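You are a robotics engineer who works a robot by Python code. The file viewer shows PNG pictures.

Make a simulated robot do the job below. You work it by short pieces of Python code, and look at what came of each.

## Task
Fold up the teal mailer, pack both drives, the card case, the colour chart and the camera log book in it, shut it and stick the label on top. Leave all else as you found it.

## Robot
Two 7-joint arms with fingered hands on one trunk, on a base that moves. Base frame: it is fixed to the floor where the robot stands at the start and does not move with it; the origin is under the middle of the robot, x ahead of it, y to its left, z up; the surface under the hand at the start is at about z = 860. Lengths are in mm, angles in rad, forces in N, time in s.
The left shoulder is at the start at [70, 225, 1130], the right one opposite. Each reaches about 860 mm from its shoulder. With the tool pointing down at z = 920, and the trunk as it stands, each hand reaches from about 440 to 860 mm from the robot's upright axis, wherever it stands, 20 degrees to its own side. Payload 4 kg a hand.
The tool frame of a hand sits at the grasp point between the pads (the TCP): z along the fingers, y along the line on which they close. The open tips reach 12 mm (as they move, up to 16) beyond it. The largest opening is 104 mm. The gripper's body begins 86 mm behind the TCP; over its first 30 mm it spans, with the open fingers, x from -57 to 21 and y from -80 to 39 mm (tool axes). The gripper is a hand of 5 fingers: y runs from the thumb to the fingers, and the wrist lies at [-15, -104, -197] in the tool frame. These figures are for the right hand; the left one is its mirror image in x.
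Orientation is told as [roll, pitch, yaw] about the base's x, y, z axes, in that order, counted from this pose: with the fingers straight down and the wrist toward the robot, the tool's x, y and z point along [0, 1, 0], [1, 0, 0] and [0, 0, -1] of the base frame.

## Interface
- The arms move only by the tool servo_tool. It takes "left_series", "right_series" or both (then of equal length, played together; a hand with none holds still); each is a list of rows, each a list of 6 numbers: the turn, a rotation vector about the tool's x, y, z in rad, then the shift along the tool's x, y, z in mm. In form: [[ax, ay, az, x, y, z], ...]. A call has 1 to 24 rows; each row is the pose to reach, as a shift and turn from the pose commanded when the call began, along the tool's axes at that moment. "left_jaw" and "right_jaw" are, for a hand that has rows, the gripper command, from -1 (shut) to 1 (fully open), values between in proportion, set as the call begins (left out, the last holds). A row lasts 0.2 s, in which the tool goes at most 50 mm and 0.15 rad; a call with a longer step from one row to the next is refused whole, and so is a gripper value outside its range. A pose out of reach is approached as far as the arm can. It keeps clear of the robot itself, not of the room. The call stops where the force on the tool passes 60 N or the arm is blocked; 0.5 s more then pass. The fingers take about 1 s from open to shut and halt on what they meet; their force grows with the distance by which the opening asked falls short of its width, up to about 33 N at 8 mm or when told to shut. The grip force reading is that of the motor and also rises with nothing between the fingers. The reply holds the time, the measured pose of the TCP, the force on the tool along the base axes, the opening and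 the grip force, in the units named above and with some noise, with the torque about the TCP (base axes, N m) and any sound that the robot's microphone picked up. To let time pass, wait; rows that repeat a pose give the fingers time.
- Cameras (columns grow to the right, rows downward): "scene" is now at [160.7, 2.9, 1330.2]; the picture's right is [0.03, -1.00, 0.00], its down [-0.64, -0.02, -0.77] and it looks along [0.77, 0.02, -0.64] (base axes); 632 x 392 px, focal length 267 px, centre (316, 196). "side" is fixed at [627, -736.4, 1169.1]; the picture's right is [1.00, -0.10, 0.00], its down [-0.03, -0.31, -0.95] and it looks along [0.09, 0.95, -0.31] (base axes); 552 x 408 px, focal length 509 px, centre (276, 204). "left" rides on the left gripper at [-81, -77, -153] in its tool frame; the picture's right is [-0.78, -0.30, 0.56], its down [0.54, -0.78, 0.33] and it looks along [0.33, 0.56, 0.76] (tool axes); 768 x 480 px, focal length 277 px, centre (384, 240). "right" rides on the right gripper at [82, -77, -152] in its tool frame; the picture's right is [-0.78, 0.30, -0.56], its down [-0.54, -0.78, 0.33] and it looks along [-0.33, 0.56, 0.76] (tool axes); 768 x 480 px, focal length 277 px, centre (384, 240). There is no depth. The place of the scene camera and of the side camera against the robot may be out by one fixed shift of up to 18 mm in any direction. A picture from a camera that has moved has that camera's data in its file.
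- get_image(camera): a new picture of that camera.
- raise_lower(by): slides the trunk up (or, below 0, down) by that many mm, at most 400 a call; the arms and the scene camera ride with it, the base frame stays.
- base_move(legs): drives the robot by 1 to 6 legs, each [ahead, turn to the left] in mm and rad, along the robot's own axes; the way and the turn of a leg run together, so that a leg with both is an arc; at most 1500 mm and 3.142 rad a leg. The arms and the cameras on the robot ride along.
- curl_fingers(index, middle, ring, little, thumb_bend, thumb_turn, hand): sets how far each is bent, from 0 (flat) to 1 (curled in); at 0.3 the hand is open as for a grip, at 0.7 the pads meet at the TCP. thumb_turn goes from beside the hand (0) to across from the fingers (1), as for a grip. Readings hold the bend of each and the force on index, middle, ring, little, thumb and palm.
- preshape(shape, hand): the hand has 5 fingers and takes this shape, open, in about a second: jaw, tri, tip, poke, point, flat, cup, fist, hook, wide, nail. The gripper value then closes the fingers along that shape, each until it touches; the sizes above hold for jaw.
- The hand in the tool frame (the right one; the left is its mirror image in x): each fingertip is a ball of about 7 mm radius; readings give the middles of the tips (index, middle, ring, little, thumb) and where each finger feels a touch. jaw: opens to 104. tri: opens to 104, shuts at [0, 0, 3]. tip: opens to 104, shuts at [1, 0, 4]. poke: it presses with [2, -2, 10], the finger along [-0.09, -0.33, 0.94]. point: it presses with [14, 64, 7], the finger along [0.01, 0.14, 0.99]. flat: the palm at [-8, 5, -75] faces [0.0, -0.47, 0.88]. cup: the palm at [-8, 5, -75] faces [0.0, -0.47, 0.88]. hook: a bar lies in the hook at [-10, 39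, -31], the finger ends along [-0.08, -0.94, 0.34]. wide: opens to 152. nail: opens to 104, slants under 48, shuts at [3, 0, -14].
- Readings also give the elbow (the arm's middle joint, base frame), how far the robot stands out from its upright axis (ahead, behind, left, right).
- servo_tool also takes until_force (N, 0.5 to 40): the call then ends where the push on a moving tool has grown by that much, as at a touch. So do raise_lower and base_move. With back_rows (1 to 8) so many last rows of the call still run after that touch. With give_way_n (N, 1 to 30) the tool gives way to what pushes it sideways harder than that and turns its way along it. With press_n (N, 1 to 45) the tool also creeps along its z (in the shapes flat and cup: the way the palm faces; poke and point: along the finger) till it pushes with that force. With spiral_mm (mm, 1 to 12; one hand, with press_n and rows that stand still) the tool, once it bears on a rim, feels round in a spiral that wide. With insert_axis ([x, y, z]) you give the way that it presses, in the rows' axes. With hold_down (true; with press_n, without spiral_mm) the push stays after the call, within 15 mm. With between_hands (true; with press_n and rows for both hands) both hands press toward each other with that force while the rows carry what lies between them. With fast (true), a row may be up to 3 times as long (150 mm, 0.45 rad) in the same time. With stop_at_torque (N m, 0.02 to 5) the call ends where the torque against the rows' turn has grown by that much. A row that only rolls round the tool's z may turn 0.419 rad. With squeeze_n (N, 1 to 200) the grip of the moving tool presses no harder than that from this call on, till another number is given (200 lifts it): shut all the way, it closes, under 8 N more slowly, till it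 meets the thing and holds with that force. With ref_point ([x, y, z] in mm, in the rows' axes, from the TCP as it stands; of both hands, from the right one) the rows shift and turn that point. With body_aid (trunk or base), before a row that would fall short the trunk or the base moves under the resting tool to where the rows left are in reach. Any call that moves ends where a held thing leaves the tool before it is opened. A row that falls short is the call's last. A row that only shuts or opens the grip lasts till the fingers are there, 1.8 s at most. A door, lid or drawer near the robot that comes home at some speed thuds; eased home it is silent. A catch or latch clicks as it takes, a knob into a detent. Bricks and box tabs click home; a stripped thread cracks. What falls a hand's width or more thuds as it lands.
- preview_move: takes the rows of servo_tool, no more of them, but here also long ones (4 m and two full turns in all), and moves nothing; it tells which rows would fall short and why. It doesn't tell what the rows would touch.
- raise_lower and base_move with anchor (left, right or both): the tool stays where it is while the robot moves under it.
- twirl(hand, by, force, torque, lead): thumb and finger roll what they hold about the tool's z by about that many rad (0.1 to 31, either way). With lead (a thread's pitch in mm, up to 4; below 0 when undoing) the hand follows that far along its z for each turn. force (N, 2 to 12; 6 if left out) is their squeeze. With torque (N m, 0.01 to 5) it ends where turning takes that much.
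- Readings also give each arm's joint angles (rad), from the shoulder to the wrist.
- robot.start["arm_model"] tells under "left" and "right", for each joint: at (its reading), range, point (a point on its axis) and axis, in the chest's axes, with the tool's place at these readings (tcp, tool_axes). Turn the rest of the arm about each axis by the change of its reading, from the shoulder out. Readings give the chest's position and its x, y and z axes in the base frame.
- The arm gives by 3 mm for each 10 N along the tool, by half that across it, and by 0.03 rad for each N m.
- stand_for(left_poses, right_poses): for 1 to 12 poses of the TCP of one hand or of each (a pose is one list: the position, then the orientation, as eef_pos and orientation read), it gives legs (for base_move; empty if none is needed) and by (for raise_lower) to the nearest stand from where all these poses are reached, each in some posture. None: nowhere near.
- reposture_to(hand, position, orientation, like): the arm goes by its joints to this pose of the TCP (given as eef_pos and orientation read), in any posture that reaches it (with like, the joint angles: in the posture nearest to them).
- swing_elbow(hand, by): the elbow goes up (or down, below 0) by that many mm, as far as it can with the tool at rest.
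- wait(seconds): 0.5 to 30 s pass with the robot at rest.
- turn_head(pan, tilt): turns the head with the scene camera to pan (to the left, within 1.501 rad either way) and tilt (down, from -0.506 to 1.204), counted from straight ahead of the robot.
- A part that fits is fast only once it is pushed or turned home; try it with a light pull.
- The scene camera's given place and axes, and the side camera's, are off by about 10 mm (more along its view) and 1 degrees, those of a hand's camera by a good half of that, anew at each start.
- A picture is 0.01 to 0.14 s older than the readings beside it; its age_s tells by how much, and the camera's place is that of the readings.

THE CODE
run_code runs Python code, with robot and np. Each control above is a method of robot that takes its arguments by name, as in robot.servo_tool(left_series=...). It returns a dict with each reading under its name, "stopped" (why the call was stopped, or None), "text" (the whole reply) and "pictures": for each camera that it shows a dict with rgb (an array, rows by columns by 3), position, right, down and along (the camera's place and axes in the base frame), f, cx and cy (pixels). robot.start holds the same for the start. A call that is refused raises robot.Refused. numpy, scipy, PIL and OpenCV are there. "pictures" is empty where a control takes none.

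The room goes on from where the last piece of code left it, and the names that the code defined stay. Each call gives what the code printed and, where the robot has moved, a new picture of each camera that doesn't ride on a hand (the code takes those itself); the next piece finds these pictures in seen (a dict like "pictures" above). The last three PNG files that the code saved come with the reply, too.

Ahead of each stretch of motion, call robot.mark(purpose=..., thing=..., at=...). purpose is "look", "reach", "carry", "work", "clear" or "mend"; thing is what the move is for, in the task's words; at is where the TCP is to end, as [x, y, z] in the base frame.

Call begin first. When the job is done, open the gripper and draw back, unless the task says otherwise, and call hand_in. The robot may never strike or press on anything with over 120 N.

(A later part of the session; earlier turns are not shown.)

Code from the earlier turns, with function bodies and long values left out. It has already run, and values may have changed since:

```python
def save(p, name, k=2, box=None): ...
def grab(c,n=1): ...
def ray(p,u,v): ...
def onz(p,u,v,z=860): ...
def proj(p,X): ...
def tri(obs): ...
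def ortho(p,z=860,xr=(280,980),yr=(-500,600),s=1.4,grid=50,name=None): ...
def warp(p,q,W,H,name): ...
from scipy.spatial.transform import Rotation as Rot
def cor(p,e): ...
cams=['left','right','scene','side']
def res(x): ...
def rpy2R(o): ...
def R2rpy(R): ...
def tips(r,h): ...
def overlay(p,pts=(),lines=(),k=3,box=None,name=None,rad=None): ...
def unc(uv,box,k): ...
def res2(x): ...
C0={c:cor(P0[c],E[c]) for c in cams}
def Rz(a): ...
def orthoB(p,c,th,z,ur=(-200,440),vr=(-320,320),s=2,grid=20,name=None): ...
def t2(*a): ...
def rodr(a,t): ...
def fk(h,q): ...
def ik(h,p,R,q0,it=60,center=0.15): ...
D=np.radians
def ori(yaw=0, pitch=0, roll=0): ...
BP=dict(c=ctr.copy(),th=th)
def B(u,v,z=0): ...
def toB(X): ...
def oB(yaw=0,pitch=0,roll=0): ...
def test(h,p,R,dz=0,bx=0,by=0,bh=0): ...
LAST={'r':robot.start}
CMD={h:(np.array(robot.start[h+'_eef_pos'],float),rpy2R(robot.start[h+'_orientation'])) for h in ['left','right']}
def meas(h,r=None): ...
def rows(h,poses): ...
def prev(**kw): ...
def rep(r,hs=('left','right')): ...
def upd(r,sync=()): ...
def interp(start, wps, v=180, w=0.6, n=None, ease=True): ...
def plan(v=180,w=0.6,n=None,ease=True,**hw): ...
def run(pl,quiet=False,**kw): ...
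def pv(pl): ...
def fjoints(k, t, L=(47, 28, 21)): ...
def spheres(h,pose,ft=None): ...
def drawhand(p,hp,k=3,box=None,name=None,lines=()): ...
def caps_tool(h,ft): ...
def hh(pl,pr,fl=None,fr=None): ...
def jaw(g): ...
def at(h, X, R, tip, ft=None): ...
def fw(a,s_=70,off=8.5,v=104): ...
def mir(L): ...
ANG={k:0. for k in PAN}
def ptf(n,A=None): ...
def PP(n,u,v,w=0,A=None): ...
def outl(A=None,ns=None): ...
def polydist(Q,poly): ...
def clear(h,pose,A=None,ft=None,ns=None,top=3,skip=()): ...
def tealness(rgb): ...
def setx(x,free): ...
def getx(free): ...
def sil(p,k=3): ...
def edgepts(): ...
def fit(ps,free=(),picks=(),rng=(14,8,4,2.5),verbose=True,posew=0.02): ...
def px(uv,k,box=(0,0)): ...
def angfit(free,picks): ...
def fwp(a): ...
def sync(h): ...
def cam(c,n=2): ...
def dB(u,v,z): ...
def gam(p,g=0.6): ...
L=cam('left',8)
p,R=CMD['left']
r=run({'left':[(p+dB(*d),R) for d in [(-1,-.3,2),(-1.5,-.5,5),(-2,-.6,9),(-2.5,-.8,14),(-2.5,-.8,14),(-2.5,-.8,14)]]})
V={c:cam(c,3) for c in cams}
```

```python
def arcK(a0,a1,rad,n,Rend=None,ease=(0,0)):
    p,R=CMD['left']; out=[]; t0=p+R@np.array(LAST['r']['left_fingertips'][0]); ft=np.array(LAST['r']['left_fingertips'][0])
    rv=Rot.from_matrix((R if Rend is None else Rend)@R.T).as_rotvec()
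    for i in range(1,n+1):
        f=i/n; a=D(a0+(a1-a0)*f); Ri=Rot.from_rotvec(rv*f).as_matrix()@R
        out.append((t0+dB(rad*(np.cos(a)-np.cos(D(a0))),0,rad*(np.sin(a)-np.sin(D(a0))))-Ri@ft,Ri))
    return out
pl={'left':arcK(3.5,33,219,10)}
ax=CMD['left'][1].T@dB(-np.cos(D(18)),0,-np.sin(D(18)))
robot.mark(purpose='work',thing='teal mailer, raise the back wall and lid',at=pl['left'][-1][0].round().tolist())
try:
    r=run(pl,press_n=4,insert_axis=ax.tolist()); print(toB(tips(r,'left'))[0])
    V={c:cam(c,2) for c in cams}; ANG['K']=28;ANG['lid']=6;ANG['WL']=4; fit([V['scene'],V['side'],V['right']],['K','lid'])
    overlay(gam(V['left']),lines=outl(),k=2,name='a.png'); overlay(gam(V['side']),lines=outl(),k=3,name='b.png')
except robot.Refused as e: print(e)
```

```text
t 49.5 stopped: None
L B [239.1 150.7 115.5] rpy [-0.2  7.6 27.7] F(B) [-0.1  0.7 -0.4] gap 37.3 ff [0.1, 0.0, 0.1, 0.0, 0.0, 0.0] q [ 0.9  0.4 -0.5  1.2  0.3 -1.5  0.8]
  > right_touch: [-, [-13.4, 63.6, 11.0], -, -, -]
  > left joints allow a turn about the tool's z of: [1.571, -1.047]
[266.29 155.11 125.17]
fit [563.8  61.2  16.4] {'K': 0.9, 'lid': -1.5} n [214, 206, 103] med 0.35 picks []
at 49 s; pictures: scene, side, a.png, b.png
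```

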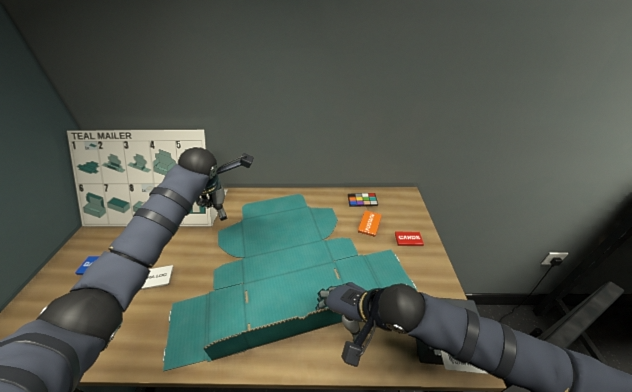

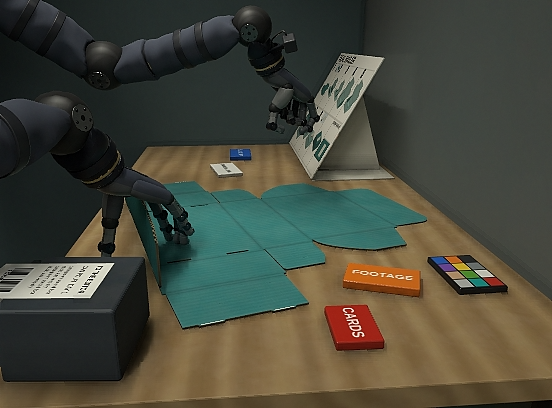

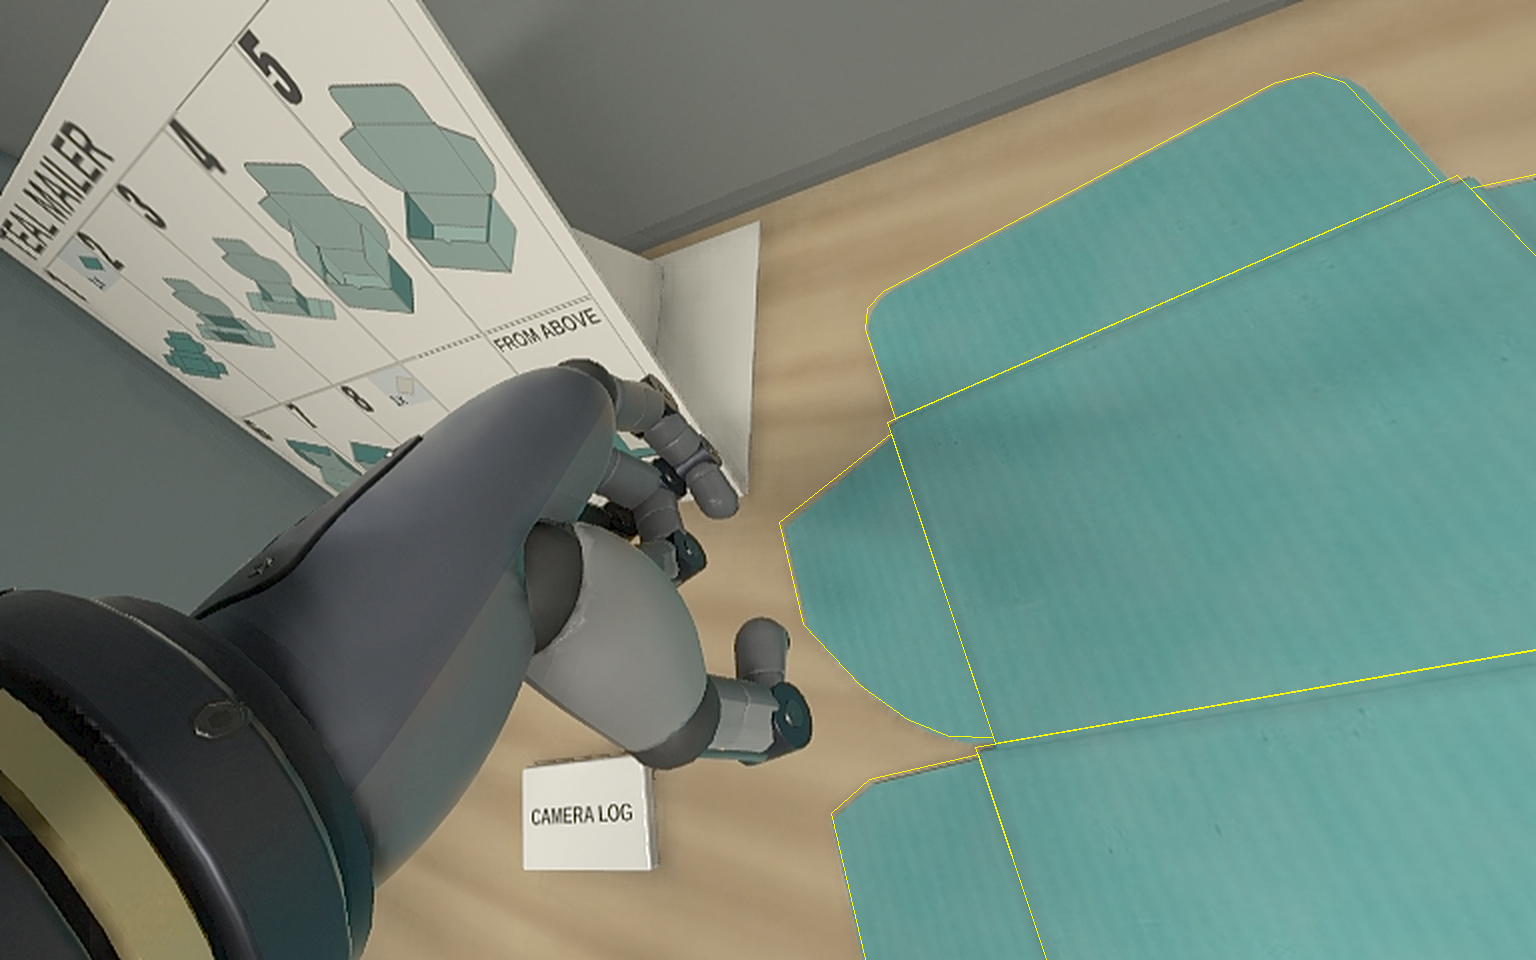

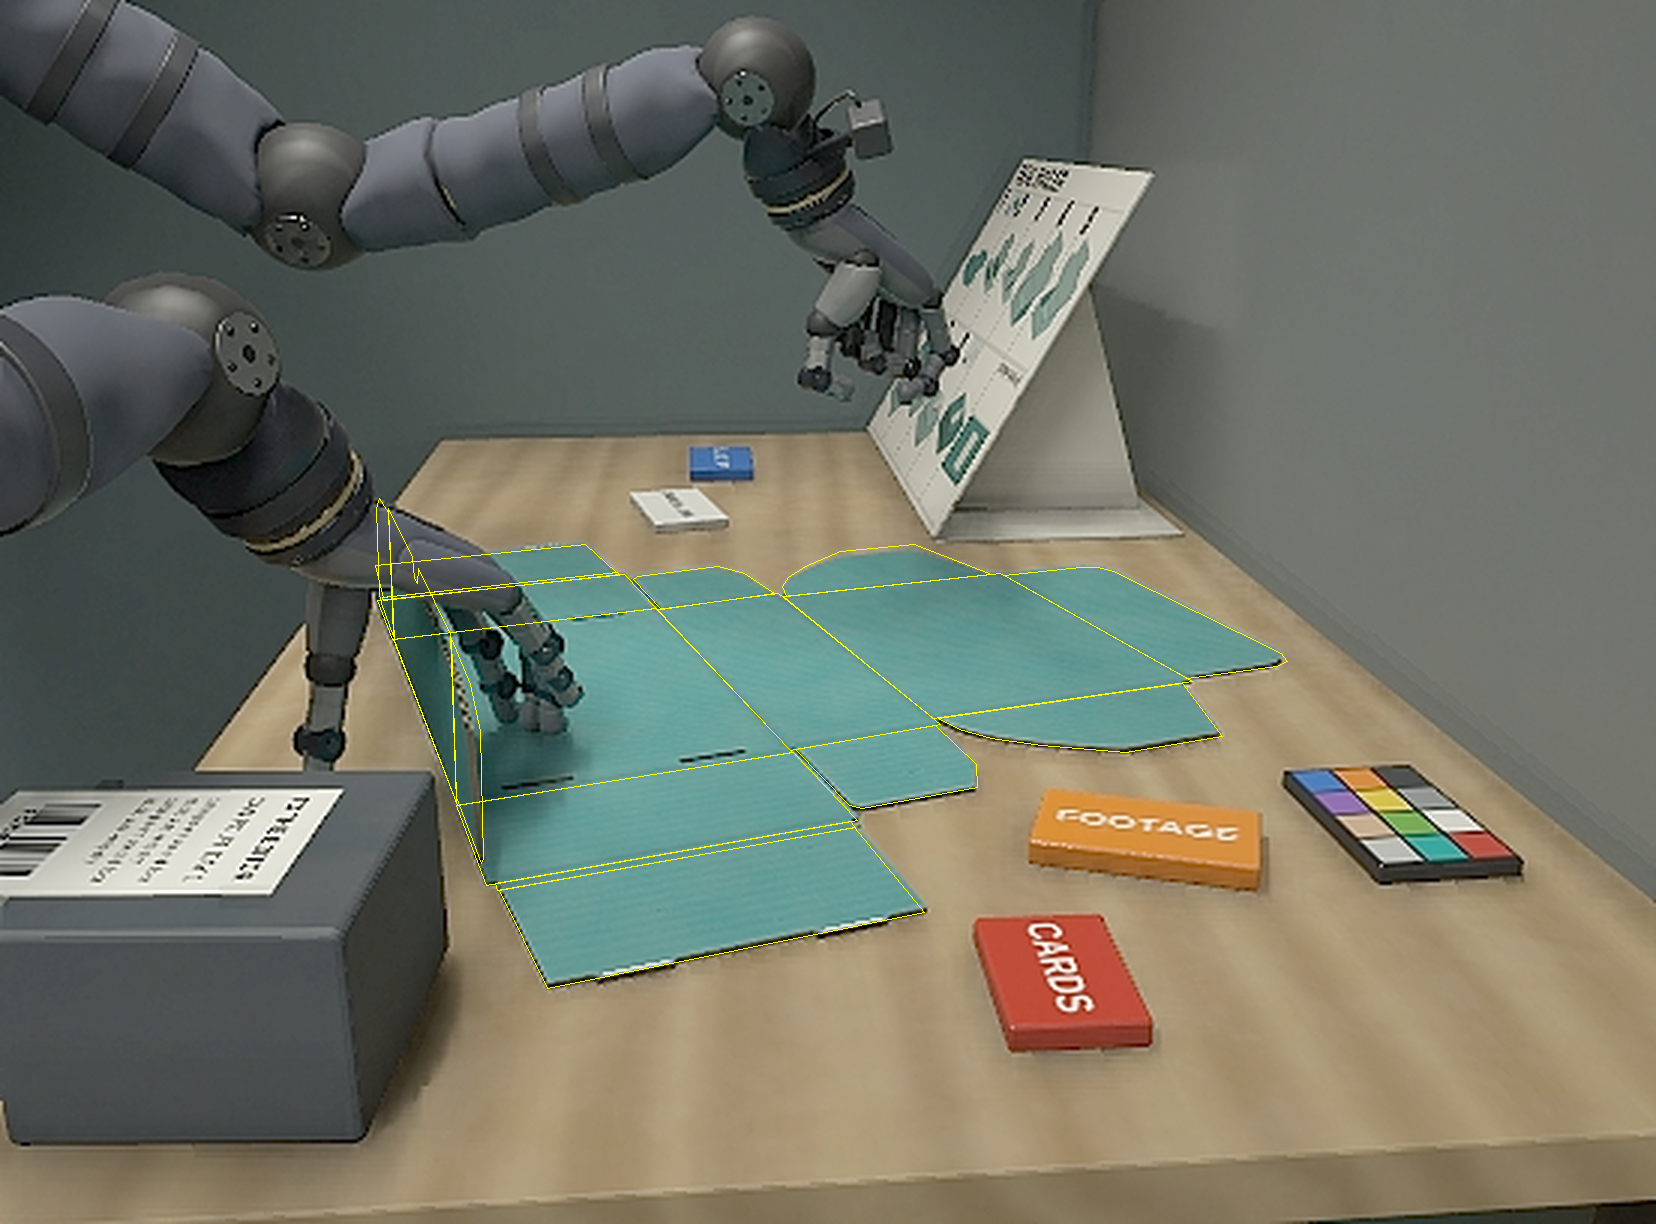

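```python
ANG.update(K=0,lid=0,WL=0); fit([V['scene'],V['side'],V['right'],V['left']],[])
def tipB(h,i): return toB(tips(LAST['r'],h))[i]
def Fm(h):
    r=LAST['r']; return np.array(r.get(h+'_mean force',r[h+'_wrist_force']))@Rz(BP['th'])
CMD['left']=meas('left'); FN=np.array([[-2.3,26.4,-13.8],[8.9,-3.6,-47.1],[25.3,-7.1,-54.8],[37.0,-7.7,-61.9],[-1.3,-27.0,-15.1]])
RW=oB(14,-7.5)
pl=plan(left=[at('left',B(305,157,55),RW,0,FN),at('left',B(315,157,14),RW,0,FN)],v=130)
robot.mark(purpose='mend',thing='teal mailer, lid wing',at=pl['left'][-1][0].round().tolist())
r=run(pl); t=tipB('left',0); print(t)
p,R=CMD['left']; e=dB(315-t[0],157-t[1],0); dz=7.5-t[2]
r=run({'left':[(p+e+dB(0,0,dz*.5),R)]+[(p+e+dB(0,0,dz),R)]*3},press_n=3); print(tipB('left',0))
```

```text
fit [563.6  61.2  16.4] {} n [254, 279, 168, 81] med 0.52 picks []
t 51.9 stopped: None
L B [287.  153.3   1.1] rpy [-0.2  7.6 30.4] F(B) [-0.1 -0.3  0.3] gap 37.3 ff [0.0, 0.1, 0.1, 0.1, 0.0, 0.1] q [ 1.   0.2 -0.5  0.5  0.2 -1.   0.7]
  > right_touch: [-, [-13.1, 63.3, 12.0], -, -, -]
  > left joints allow a turn about the tool's z of: [0.698, -0.175]
[313.98 158.8   10.74]
t 53.2 stopped: None
L B [289.9 152.2  -4. ] rpy [-0.3  7.4 30.5] F(B) [-1.   1.   2.9] gap 38.1 ff [3.2, 0.1, 0.0, 0.1, 0.0, 0.1] q [ 1.   0.2 -0.6  0.5  0.2 -1.   0.7]
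  > left_mean force: [-0.13, 0.05, 2.44]
  > left_touch: [[-3.9, 30.2, -8.5], -, -, -, -]
  > right_mean force: [3.01, 0.87, 20.71]
  > right_touch: [-, [-13.5, 62.0, 11.3], -, -, -]
  > left joints allow a turn about the tool's z of: [0.698, -0.175]
[317.22 156.99   7.63]
at 53 s; pictures: scene, side
```

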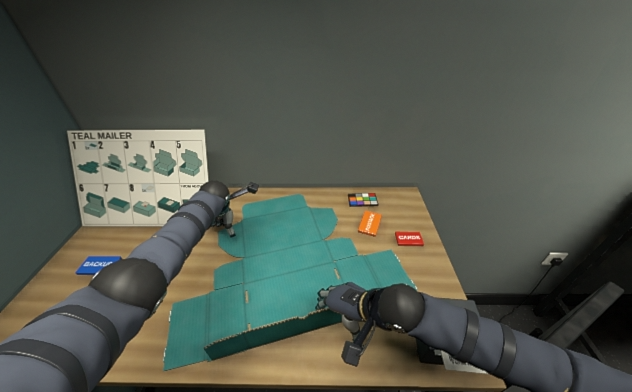

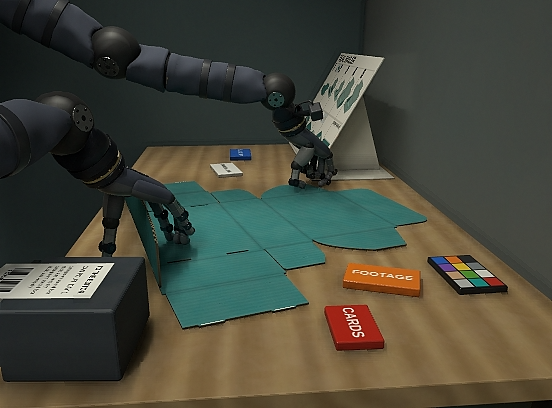

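```python
robot.mark(purpose='work',thing='teal mailer, raise the back wall and lid',at=B(250,152,100).round().tolist())
p,R=CMD['left']; r=run({'left':[(p+dB(-16,-4,0)*f,R) for f in (.25,.5,.7,.85,1,1,1)]},press_n=3,quiet=True); print(tipB('left',0),Fm('left'),r['left_touch'][0])
p,R=CMD['left']; r=run({'left':[(p+dB(*d),R) for d in [(-1,-.3,2),(-1.5,-.5,5),(-2,-.6,9),(-2.5,-.8,14),(-2.5,-.8,14)]]},quiet=True)
def stK():
    t=tipB('left',0); c=np.array([t[0]-3-82,t[2]-6-1]); a=np.arctan2(c[1],c[0]); F=Fm('left')
    fr=F[0]*np.cos(a)+F[2]*np.sin(a); ft=F[0]*np.sin(a)-F[2]*np.cos(a)
    print('ang %.1f rad %.1f Fr %.1f Ft %.1f Fv %.1f ff %.1f'%(np.degrees(a),np.linalg.norm(c),fr,ft,F[1],LAST['r']['left_finger forces'][0]),LAST['r'].get('left_touch',[0])[0],LAST['r']['left_fingertips'][0],'v %.1f'%t[1]); return np.degrees(a),np.linalg.norm(c),fr
a,rad,fr=stK()
def stepK(da,dr,n=3,Rend=None):
    p,R=CMD['left']; out=[]; ft=FN[0]; t0=p+R@ft; rv=Rot.from_matrix((R if Rend is None else Rend)@R.T).as_rotvec()
    for i in range(1,n+1):
        f=i/n; b=D(a+da*f); Ri=Rot.from_rotvec(rv*f).as_matrix()@R; rr=rad+dr*f
        out.append((t0+dB(rr*np.cos(b)-rad*np.cos(D(a)),0,rr*np.sin(b)-rad*np.sin(D(a)))-Ri@ft,Ri))
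    return run({'left':out},quiet=True)
for k in range(4):
    if LAST['r']['left_finger forces'][0]<1: break
    stepK(6,float(np.clip((fr-8)*0.7,-3,3))-0.7); a,rad,fr=stK()
V={c:cam(c,2) for c in cams}; ANG['K']=max(0,a-4);ANG['lid']=4; fit([V['scene'],V['side'],V['right']],['K','lid'])
overlay(gam(V['left']),lines=outl(),k=5,box=(290,180,520,400),name='a.png'); overlay(gam(V['side']),lines=outl(),k=3,name='b.png')
```

```text
[306.78 155.21   8.84] [4.91 0.54 2.43] [-1.8, 24.8, -7.8]
ang 3.2 rad 217.3 Fr 7.0 Ft 0.3 Fv 3.4 ff 8.1 [-3.8, 24.0, -7.2] [-0.3, 27.6, -14.1] v 157.9
ang 9.6 rad 218.1 Fr 8.9 Ft 0.8 Fv 4.3 ff 9.8 [-5.2, 25.1, -6.3] [-0.2, 28.4, -13.4] v 157.4
ang 15.6 rad 215.2 Fr 10.0 Ft 0.6 Fv 4.1 ff 10.6 [-4.2, 22.6, -6.9] [-2.0, 25.5, -13.8] v 155.8
ang 22.3 rad 215.6 Fr 7.2 Ft 0.3 Fv 3.4 ff 8.6 [-4.5, 21.5, -6.8] [-2.4, 24.5, -14.2] v 156.9
ang 28.5 rad 214.8 Fr 4.5 Ft 1.3 Fv 4.3 ff 6.3 [-4.9, 22.5, -7.3] [-2.4, 24.5, -14.2] v 154.3
fit [561.   59.6  16.7] {'K': 13.4, 'lid': 20.1} n [208, 194, 96] med 0.34 picks []
at 61 s; pictures: scene, side, a.png, b.png
```

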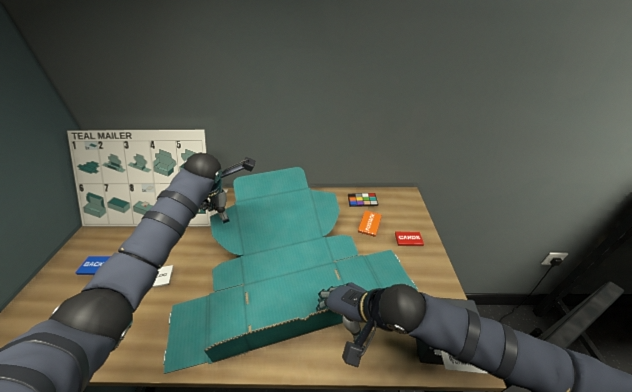

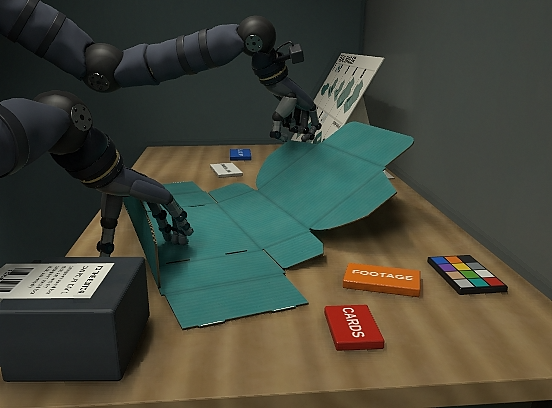

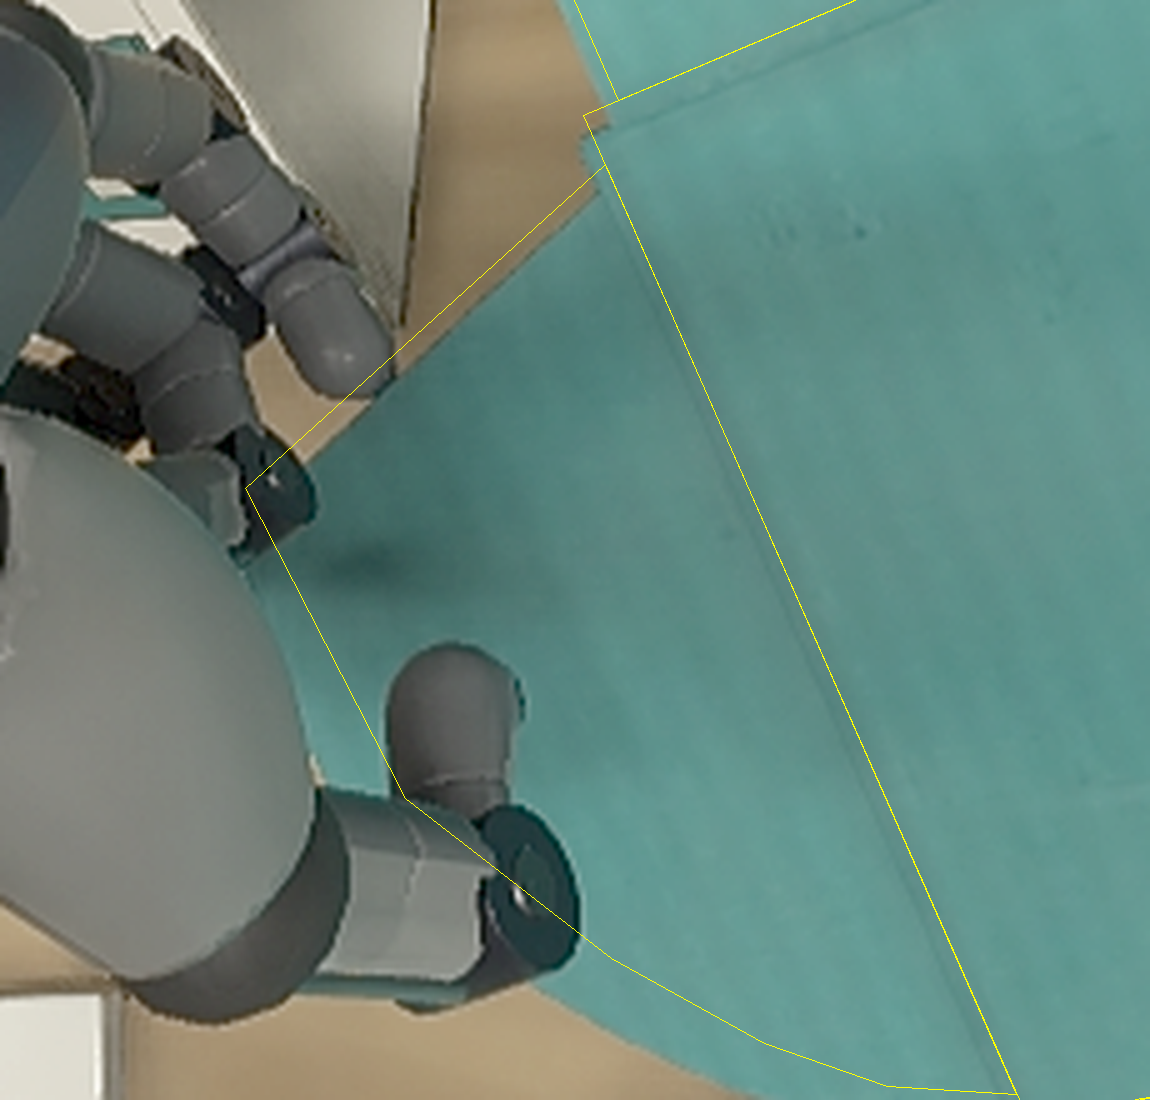

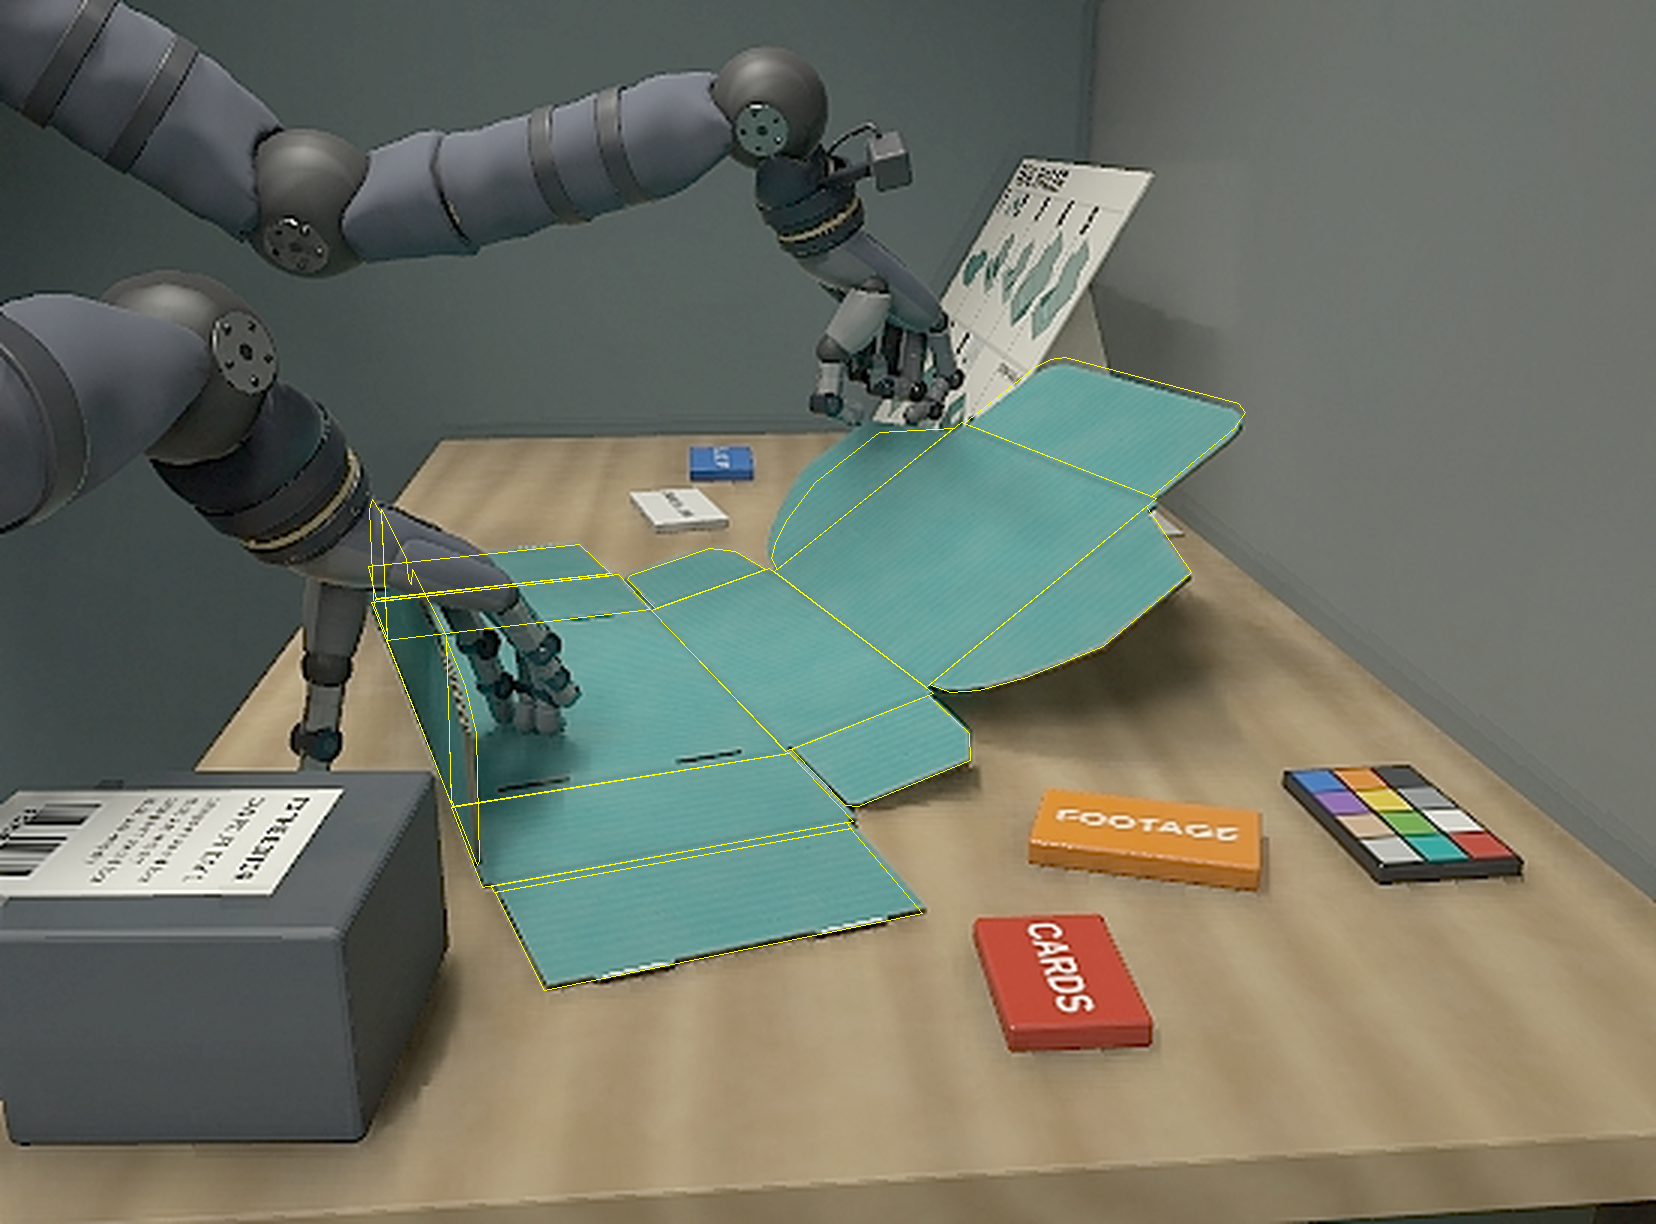

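```python
stepK(6,-4.0); a,rad,fr=stK()
V={c:cam(c,2) for c in cams}; ANG['WL']=9; fit([V['scene'],V['side'],V['right']],['K','lid'])
p,R=CMD['left']; r=run({'left':[(p+dB(8,2,0),R),(p+dB(20,4,-4),R),(p+dB(28,4,-10),R)]}); a,rad,fr=stK()
V={c:cam(c,2) for c in cams}; ANG.update(K=4,lid=16,WL=3); fit([V['scene'],V['side'],V['right']],['K','lid']); fit([V['scene'],V['side'],V['right'],V['left']],['K','lid','WL'])
print(toB(PP('WL',302,158)))
overlay(gam(V['left']),lines=outl(),k=2,name='a.png'); overlay(gam(V['side']),lines=outl(),k=3,name='b.png')
```

```text
ang 33.8 rad 212.7 Fr 6.5 Ft 1.2 Fv 3.9 ff 6.6 [-5.3, 23.4, -6.5] [-1.9, 25.3, -14.2] v 154.0
fit [561.1  59.6  16.8] {'K': 13.3, 'lid': 29.8} n [203, 200, 94] med 0.37 picks []
t 63.9 stopped: None
L B [263.  150.8 100.9] rpy [-0.1  7.6 30.5] F(B) [0.3 0.1 0. ] gap 37.9 ff [0.1, 0.0, 0.1, 0.0, 0.0, 0.1] q [ 0.9  0.3 -0.5  1.1  0.2 -1.4  0.8]
  > right_touch: [-, [-13.5, 62.8, 11.1], -, -, -]
  > left joints allow a turn about the tool's z of: [1.396, -0.873]
ang 27.1 rad 229.8 Fr 0.3 Ft 0.2 Fv 0.1 ff 0.1 0 [-1.9, 25.3, -14.2] v 155.4
fit [561.2  59.9  16.8] {'K': 0.1, 'lid': 1.1} n [255, 268, 171] med 0.37 picks []
fit [560.9  59.9  16.9] {'K': 0.8, 'lid': 0.1, 'WL': 0.4} n [255, 269, 172, 74] med 0.42 picks []
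[301.97 158.     4.66]
at 64 s; pictures: scene, side, a.png, b.png
```

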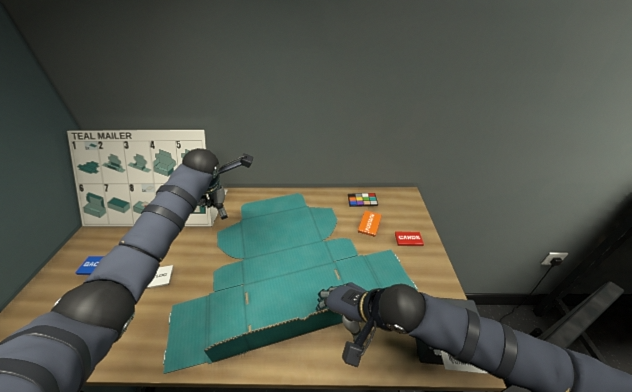

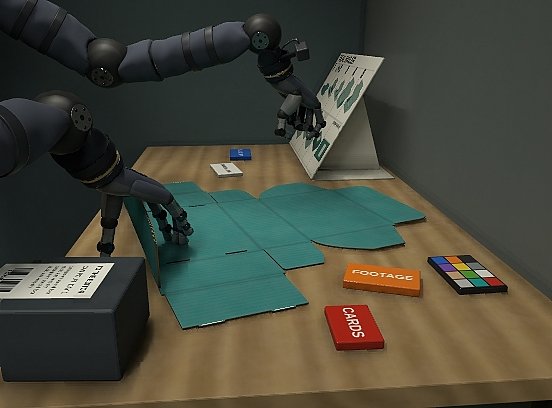

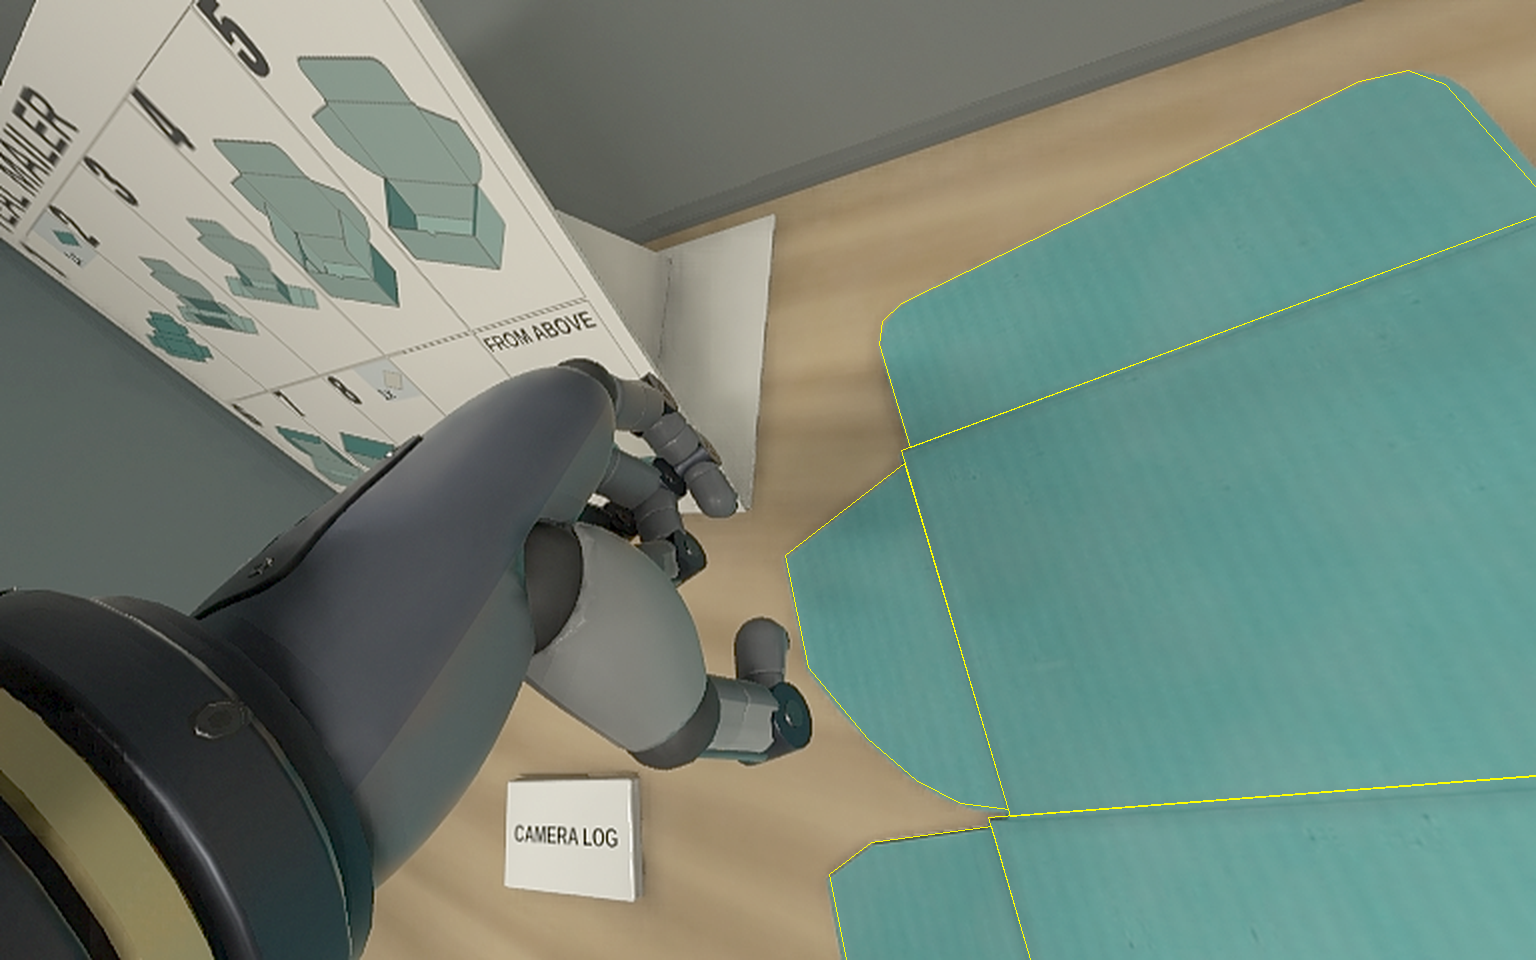

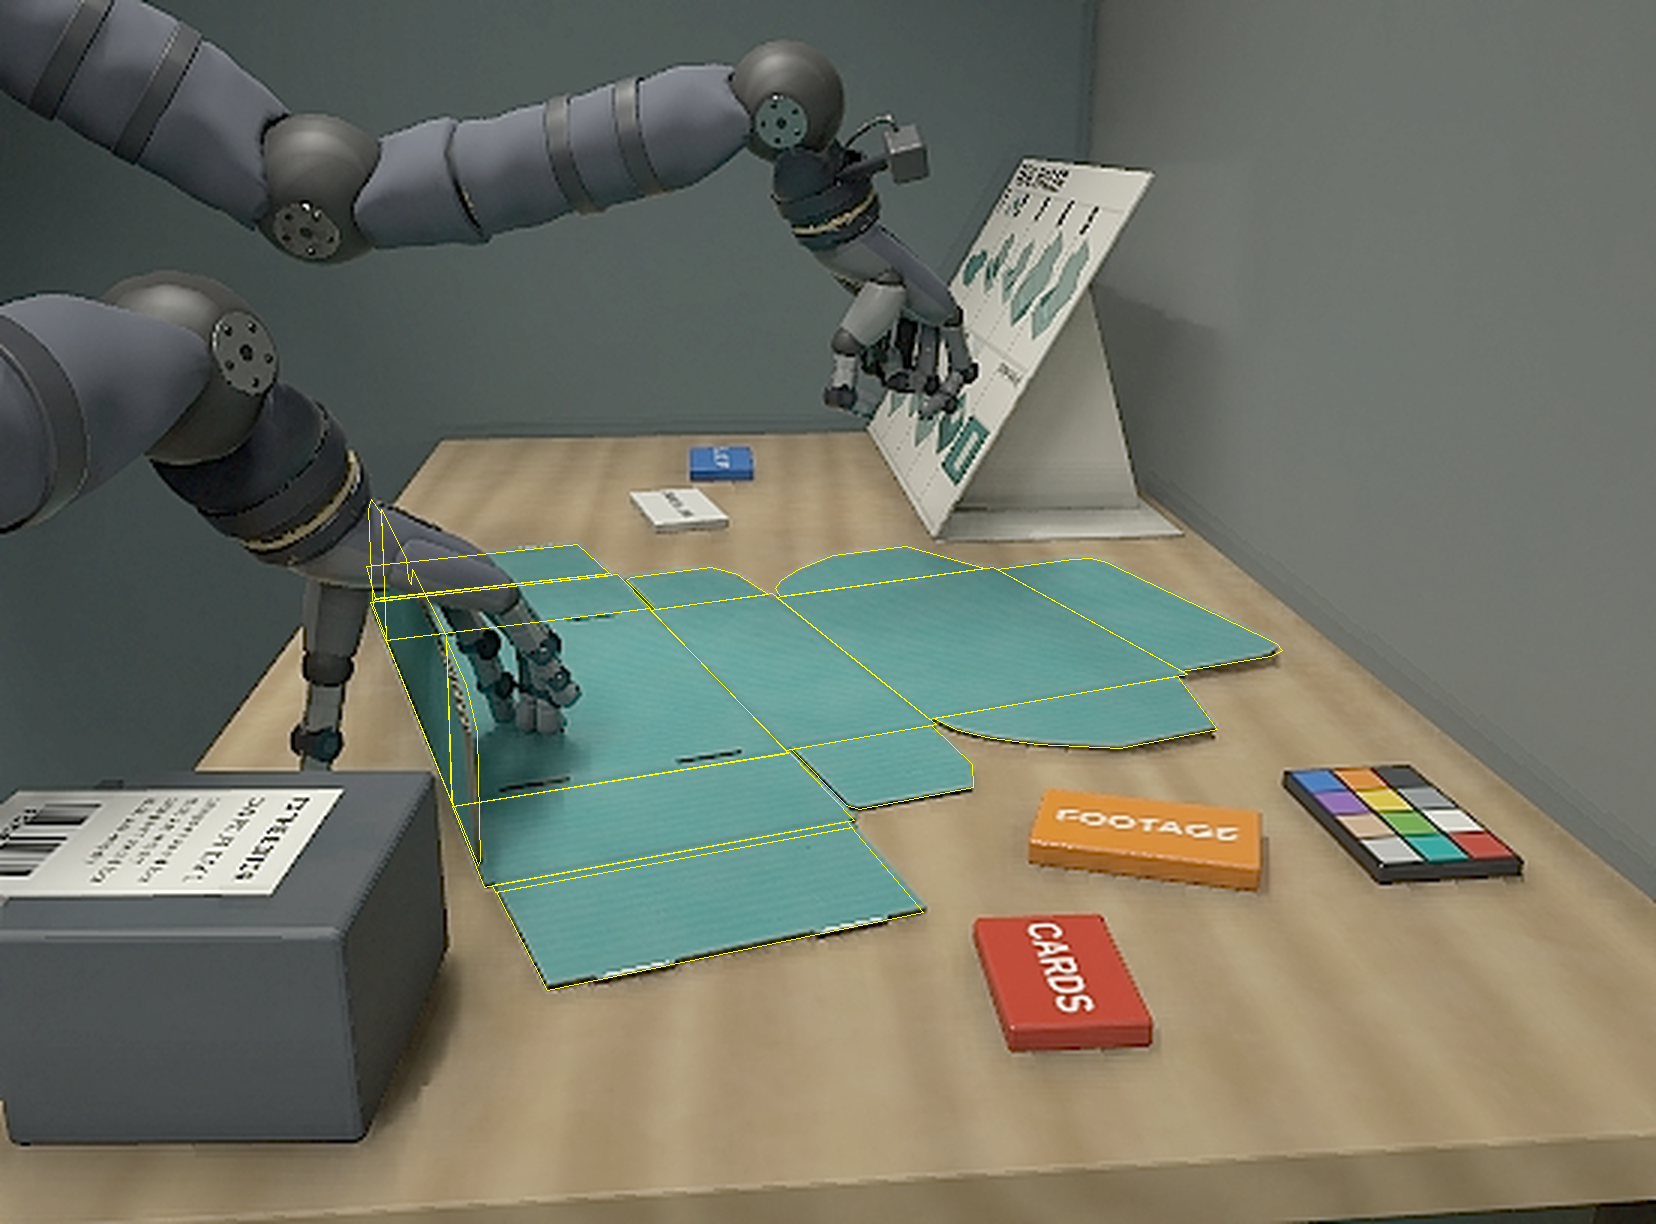

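```python
ANG.update(K=0,lid=0,WL=0)
robot.mark(purpose='mend',thing='teal mailer, lid wing',at=B(295,150,3).round().tolist())
r=upd(robot.preshape(shape='hook',hand='left')); print(r['left_fingertips'],r['left_bend'],r['left_finger_gap'])
FH=np.array(r['left_fingertips'])
V={c:cam(c,3) for c in cams}
drawhand(gam(V['side']),[('left',meas('left'),None)],k=8,box=(230,20,380,160),name='b.png'); save(gam(V['left']),'a.png',2)
print(tri([(V['side'],*px((1154,170),3)),(C0['left'],*px((443,57),2))]),tri([(V['side'],*px((937,537),3)),(C0['left'],*px((696,346),2))]))
```

```text
[[-7.5, 35.4, -14.7], [10.8, 40.0, -8.2], [27.1, 32.1, -15.4], [46.3, 23.9, -29.1], [-49.4, 49.1, -42.4]] [0.57, 0.49, 0.56, 0.64, 0.34, 0.13] 40.1
(array([ 960.98,  351.65, 1124.37]), [array([-0.1,  0.6]), array([-0.7, -0.7])]) (array([812.48, 351.68, 862.58]), [array([-0.3,  0.4]), array([-0.4, -0.4])])
at 66 s; pictures: scene, side, b.png, a.png
```

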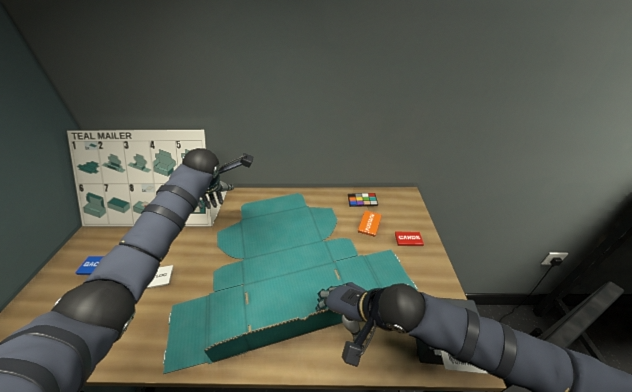

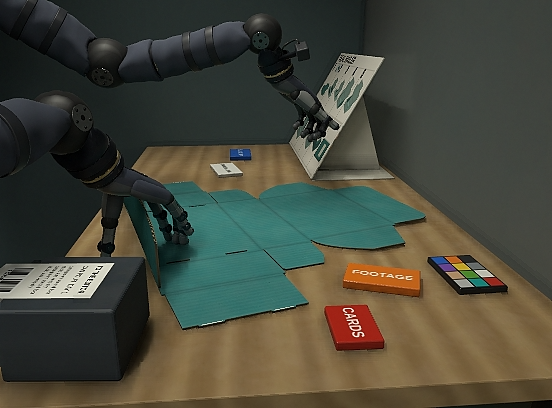

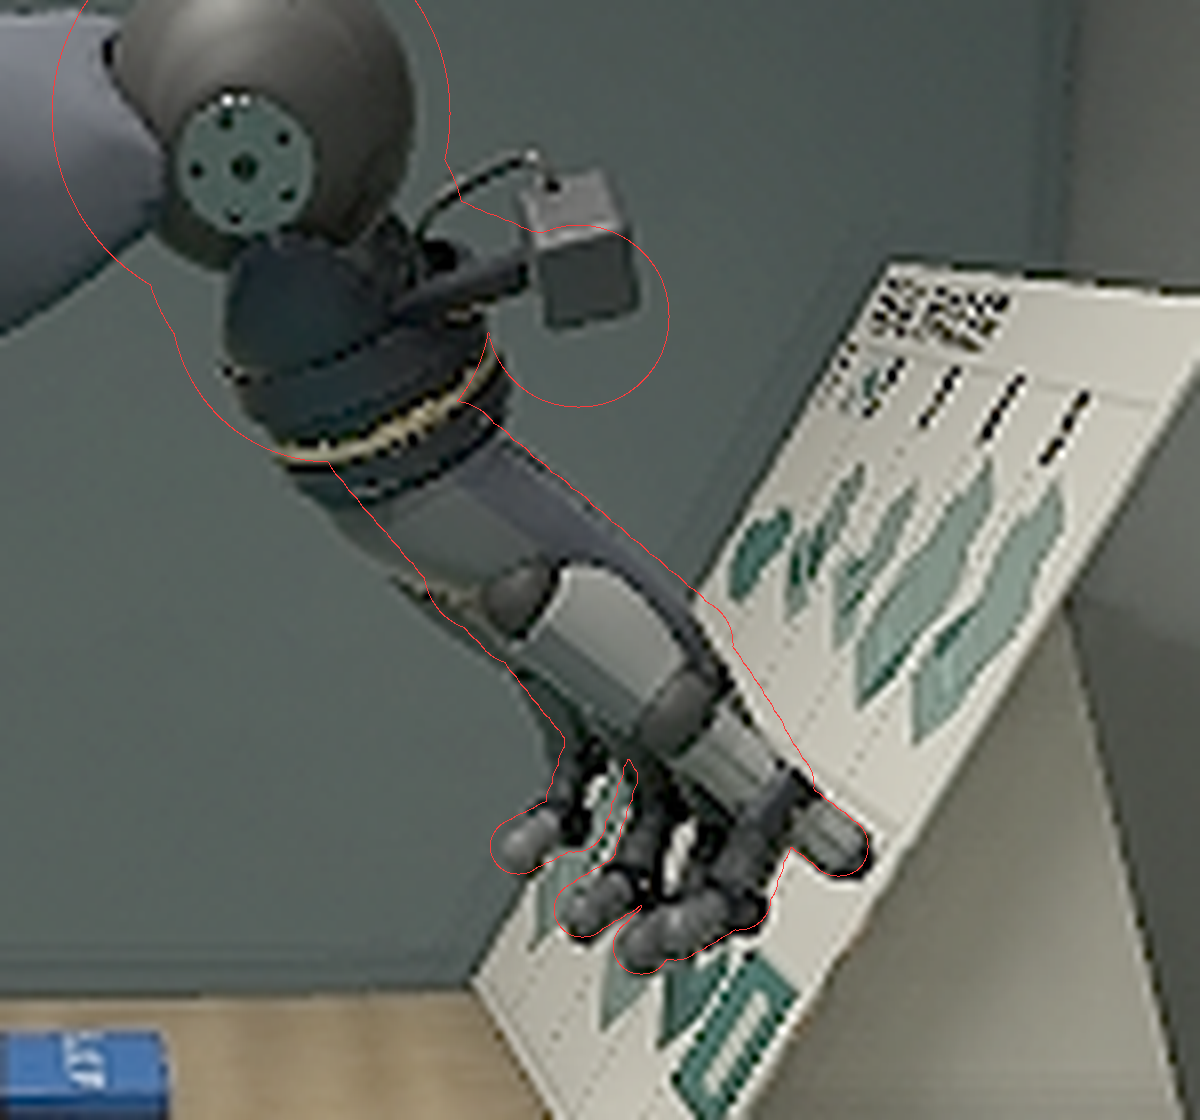

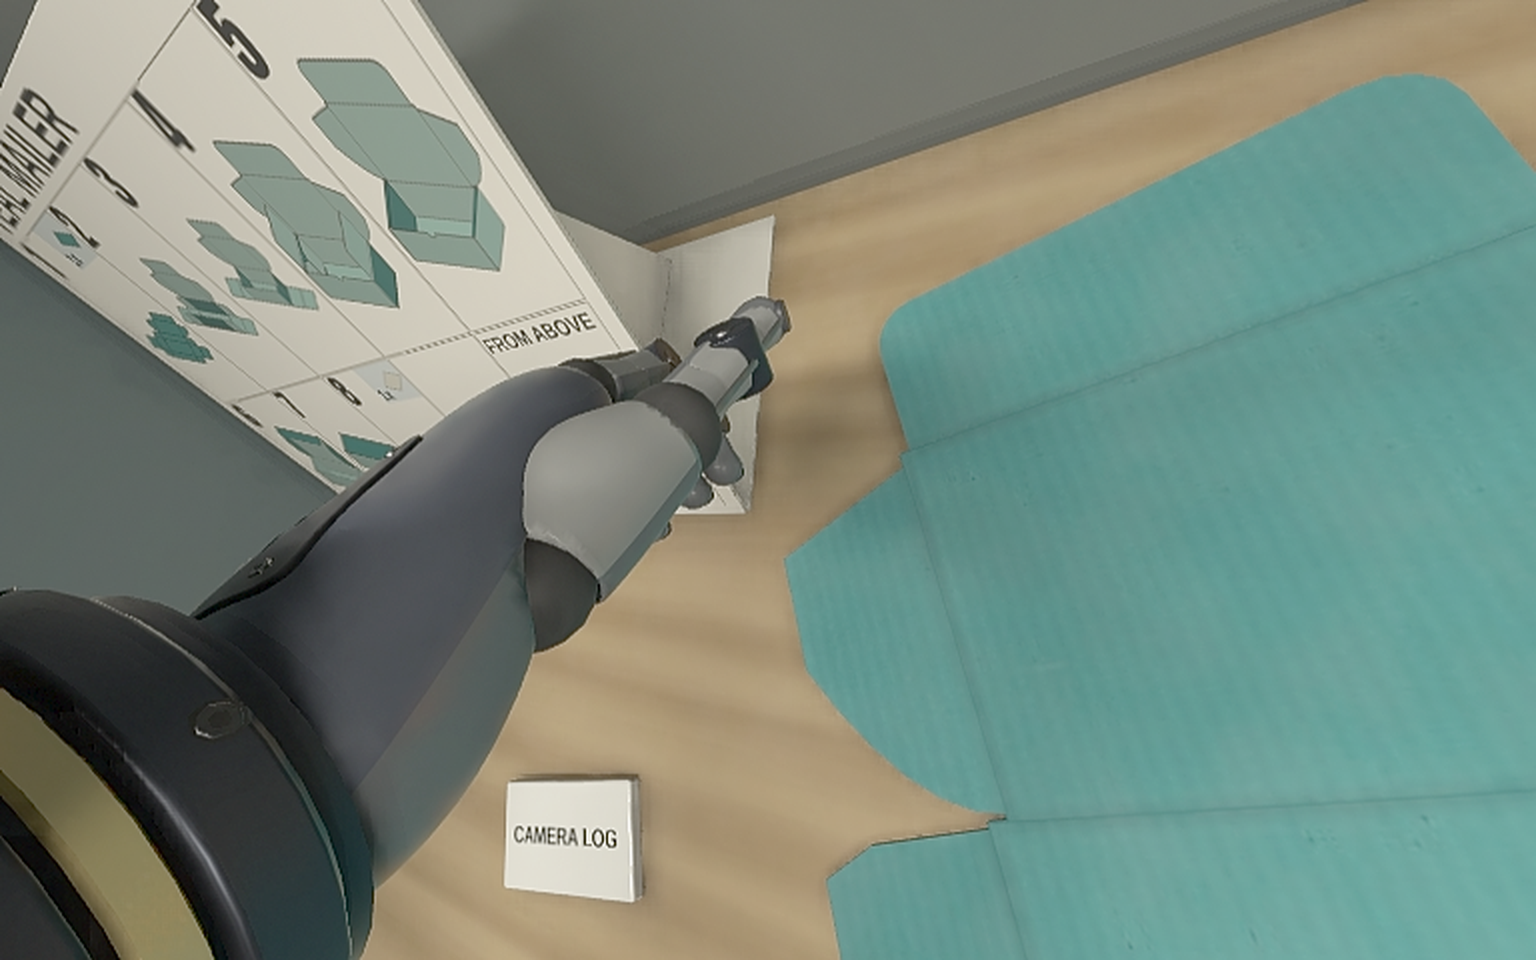

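```python
r=upd(robot.curl_fingers(hand='left',thumb_bend=1.0,thumb_turn=0.15)); print(r['left_fingertips'],r['left_bend'],r['left_finger forces'])
FH=np.array(r['left_fingertips'])
V={c:cam(c,3) for c in cams}
drawhand(gam(V['side']),[('left',meas('left'),None)],k=8,box=(230,20,380,160),name='b.png'); save(gam(V['left']),'a.png',2)
def obst(h,pose,ft=None):
    N,X,Rr=spheres(h,pose,ft); out=[]
    e=np.array([149,0,262.]);Ln=np.linalg.norm(e);e/=Ln; Q=X-[812,352,862]
    s_=np.clip(Q@e,0,Ln); y=np.clip(Q[:,1],0,420); d=np.linalg.norm(Q-s_[:,None]*e-y[:,None]*[0,1,0],axis=1)-Rr; out.append((round(d.min()),'card',N[d.argmin()]))
    for nm,(lo,hi) in OB.items():
        d=np.linalg.norm(np.maximum(0,np.maximum(np.array(lo)-X,X-np.array(hi))),axis=1)-Rr; out.append((round(d.min()),nm,N[d.argmin()]))
    return sorted(out)[:2]
OB={'disp':([420,-328,860],[532,-203,936]),'label':([385,-308,926],[507,-222,937]),'cardbase':([812,350,860],[1002,770,864]),'wall':([1012,-900,0],[1100,900,2500]),
'log':([578,394,860],[660,508,869]),'backup':([628,560,860],[688,664,872]),'cards':([732,-303,860],[784,-227,870]),'footage':([768,-198,860],[876,-113,872]),'chart':([904,-198,860],[972,-97,869])}
```

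```text
[[-8.1, 32.3, -15.9], [11.8, 37.1, -10.2], [28.5, 31.4, -15.4], [47.2, 20.8, -30.2], [-44.3, 40.3, -45.5]] [0.59, 0.53, 0.58, 0.68, 1.0, 0.14] [0.0, 0.0, 0.0, 0.0, 0.0, 0.0]
at 67 s; pictures: scene, side, b.png, a.png
```

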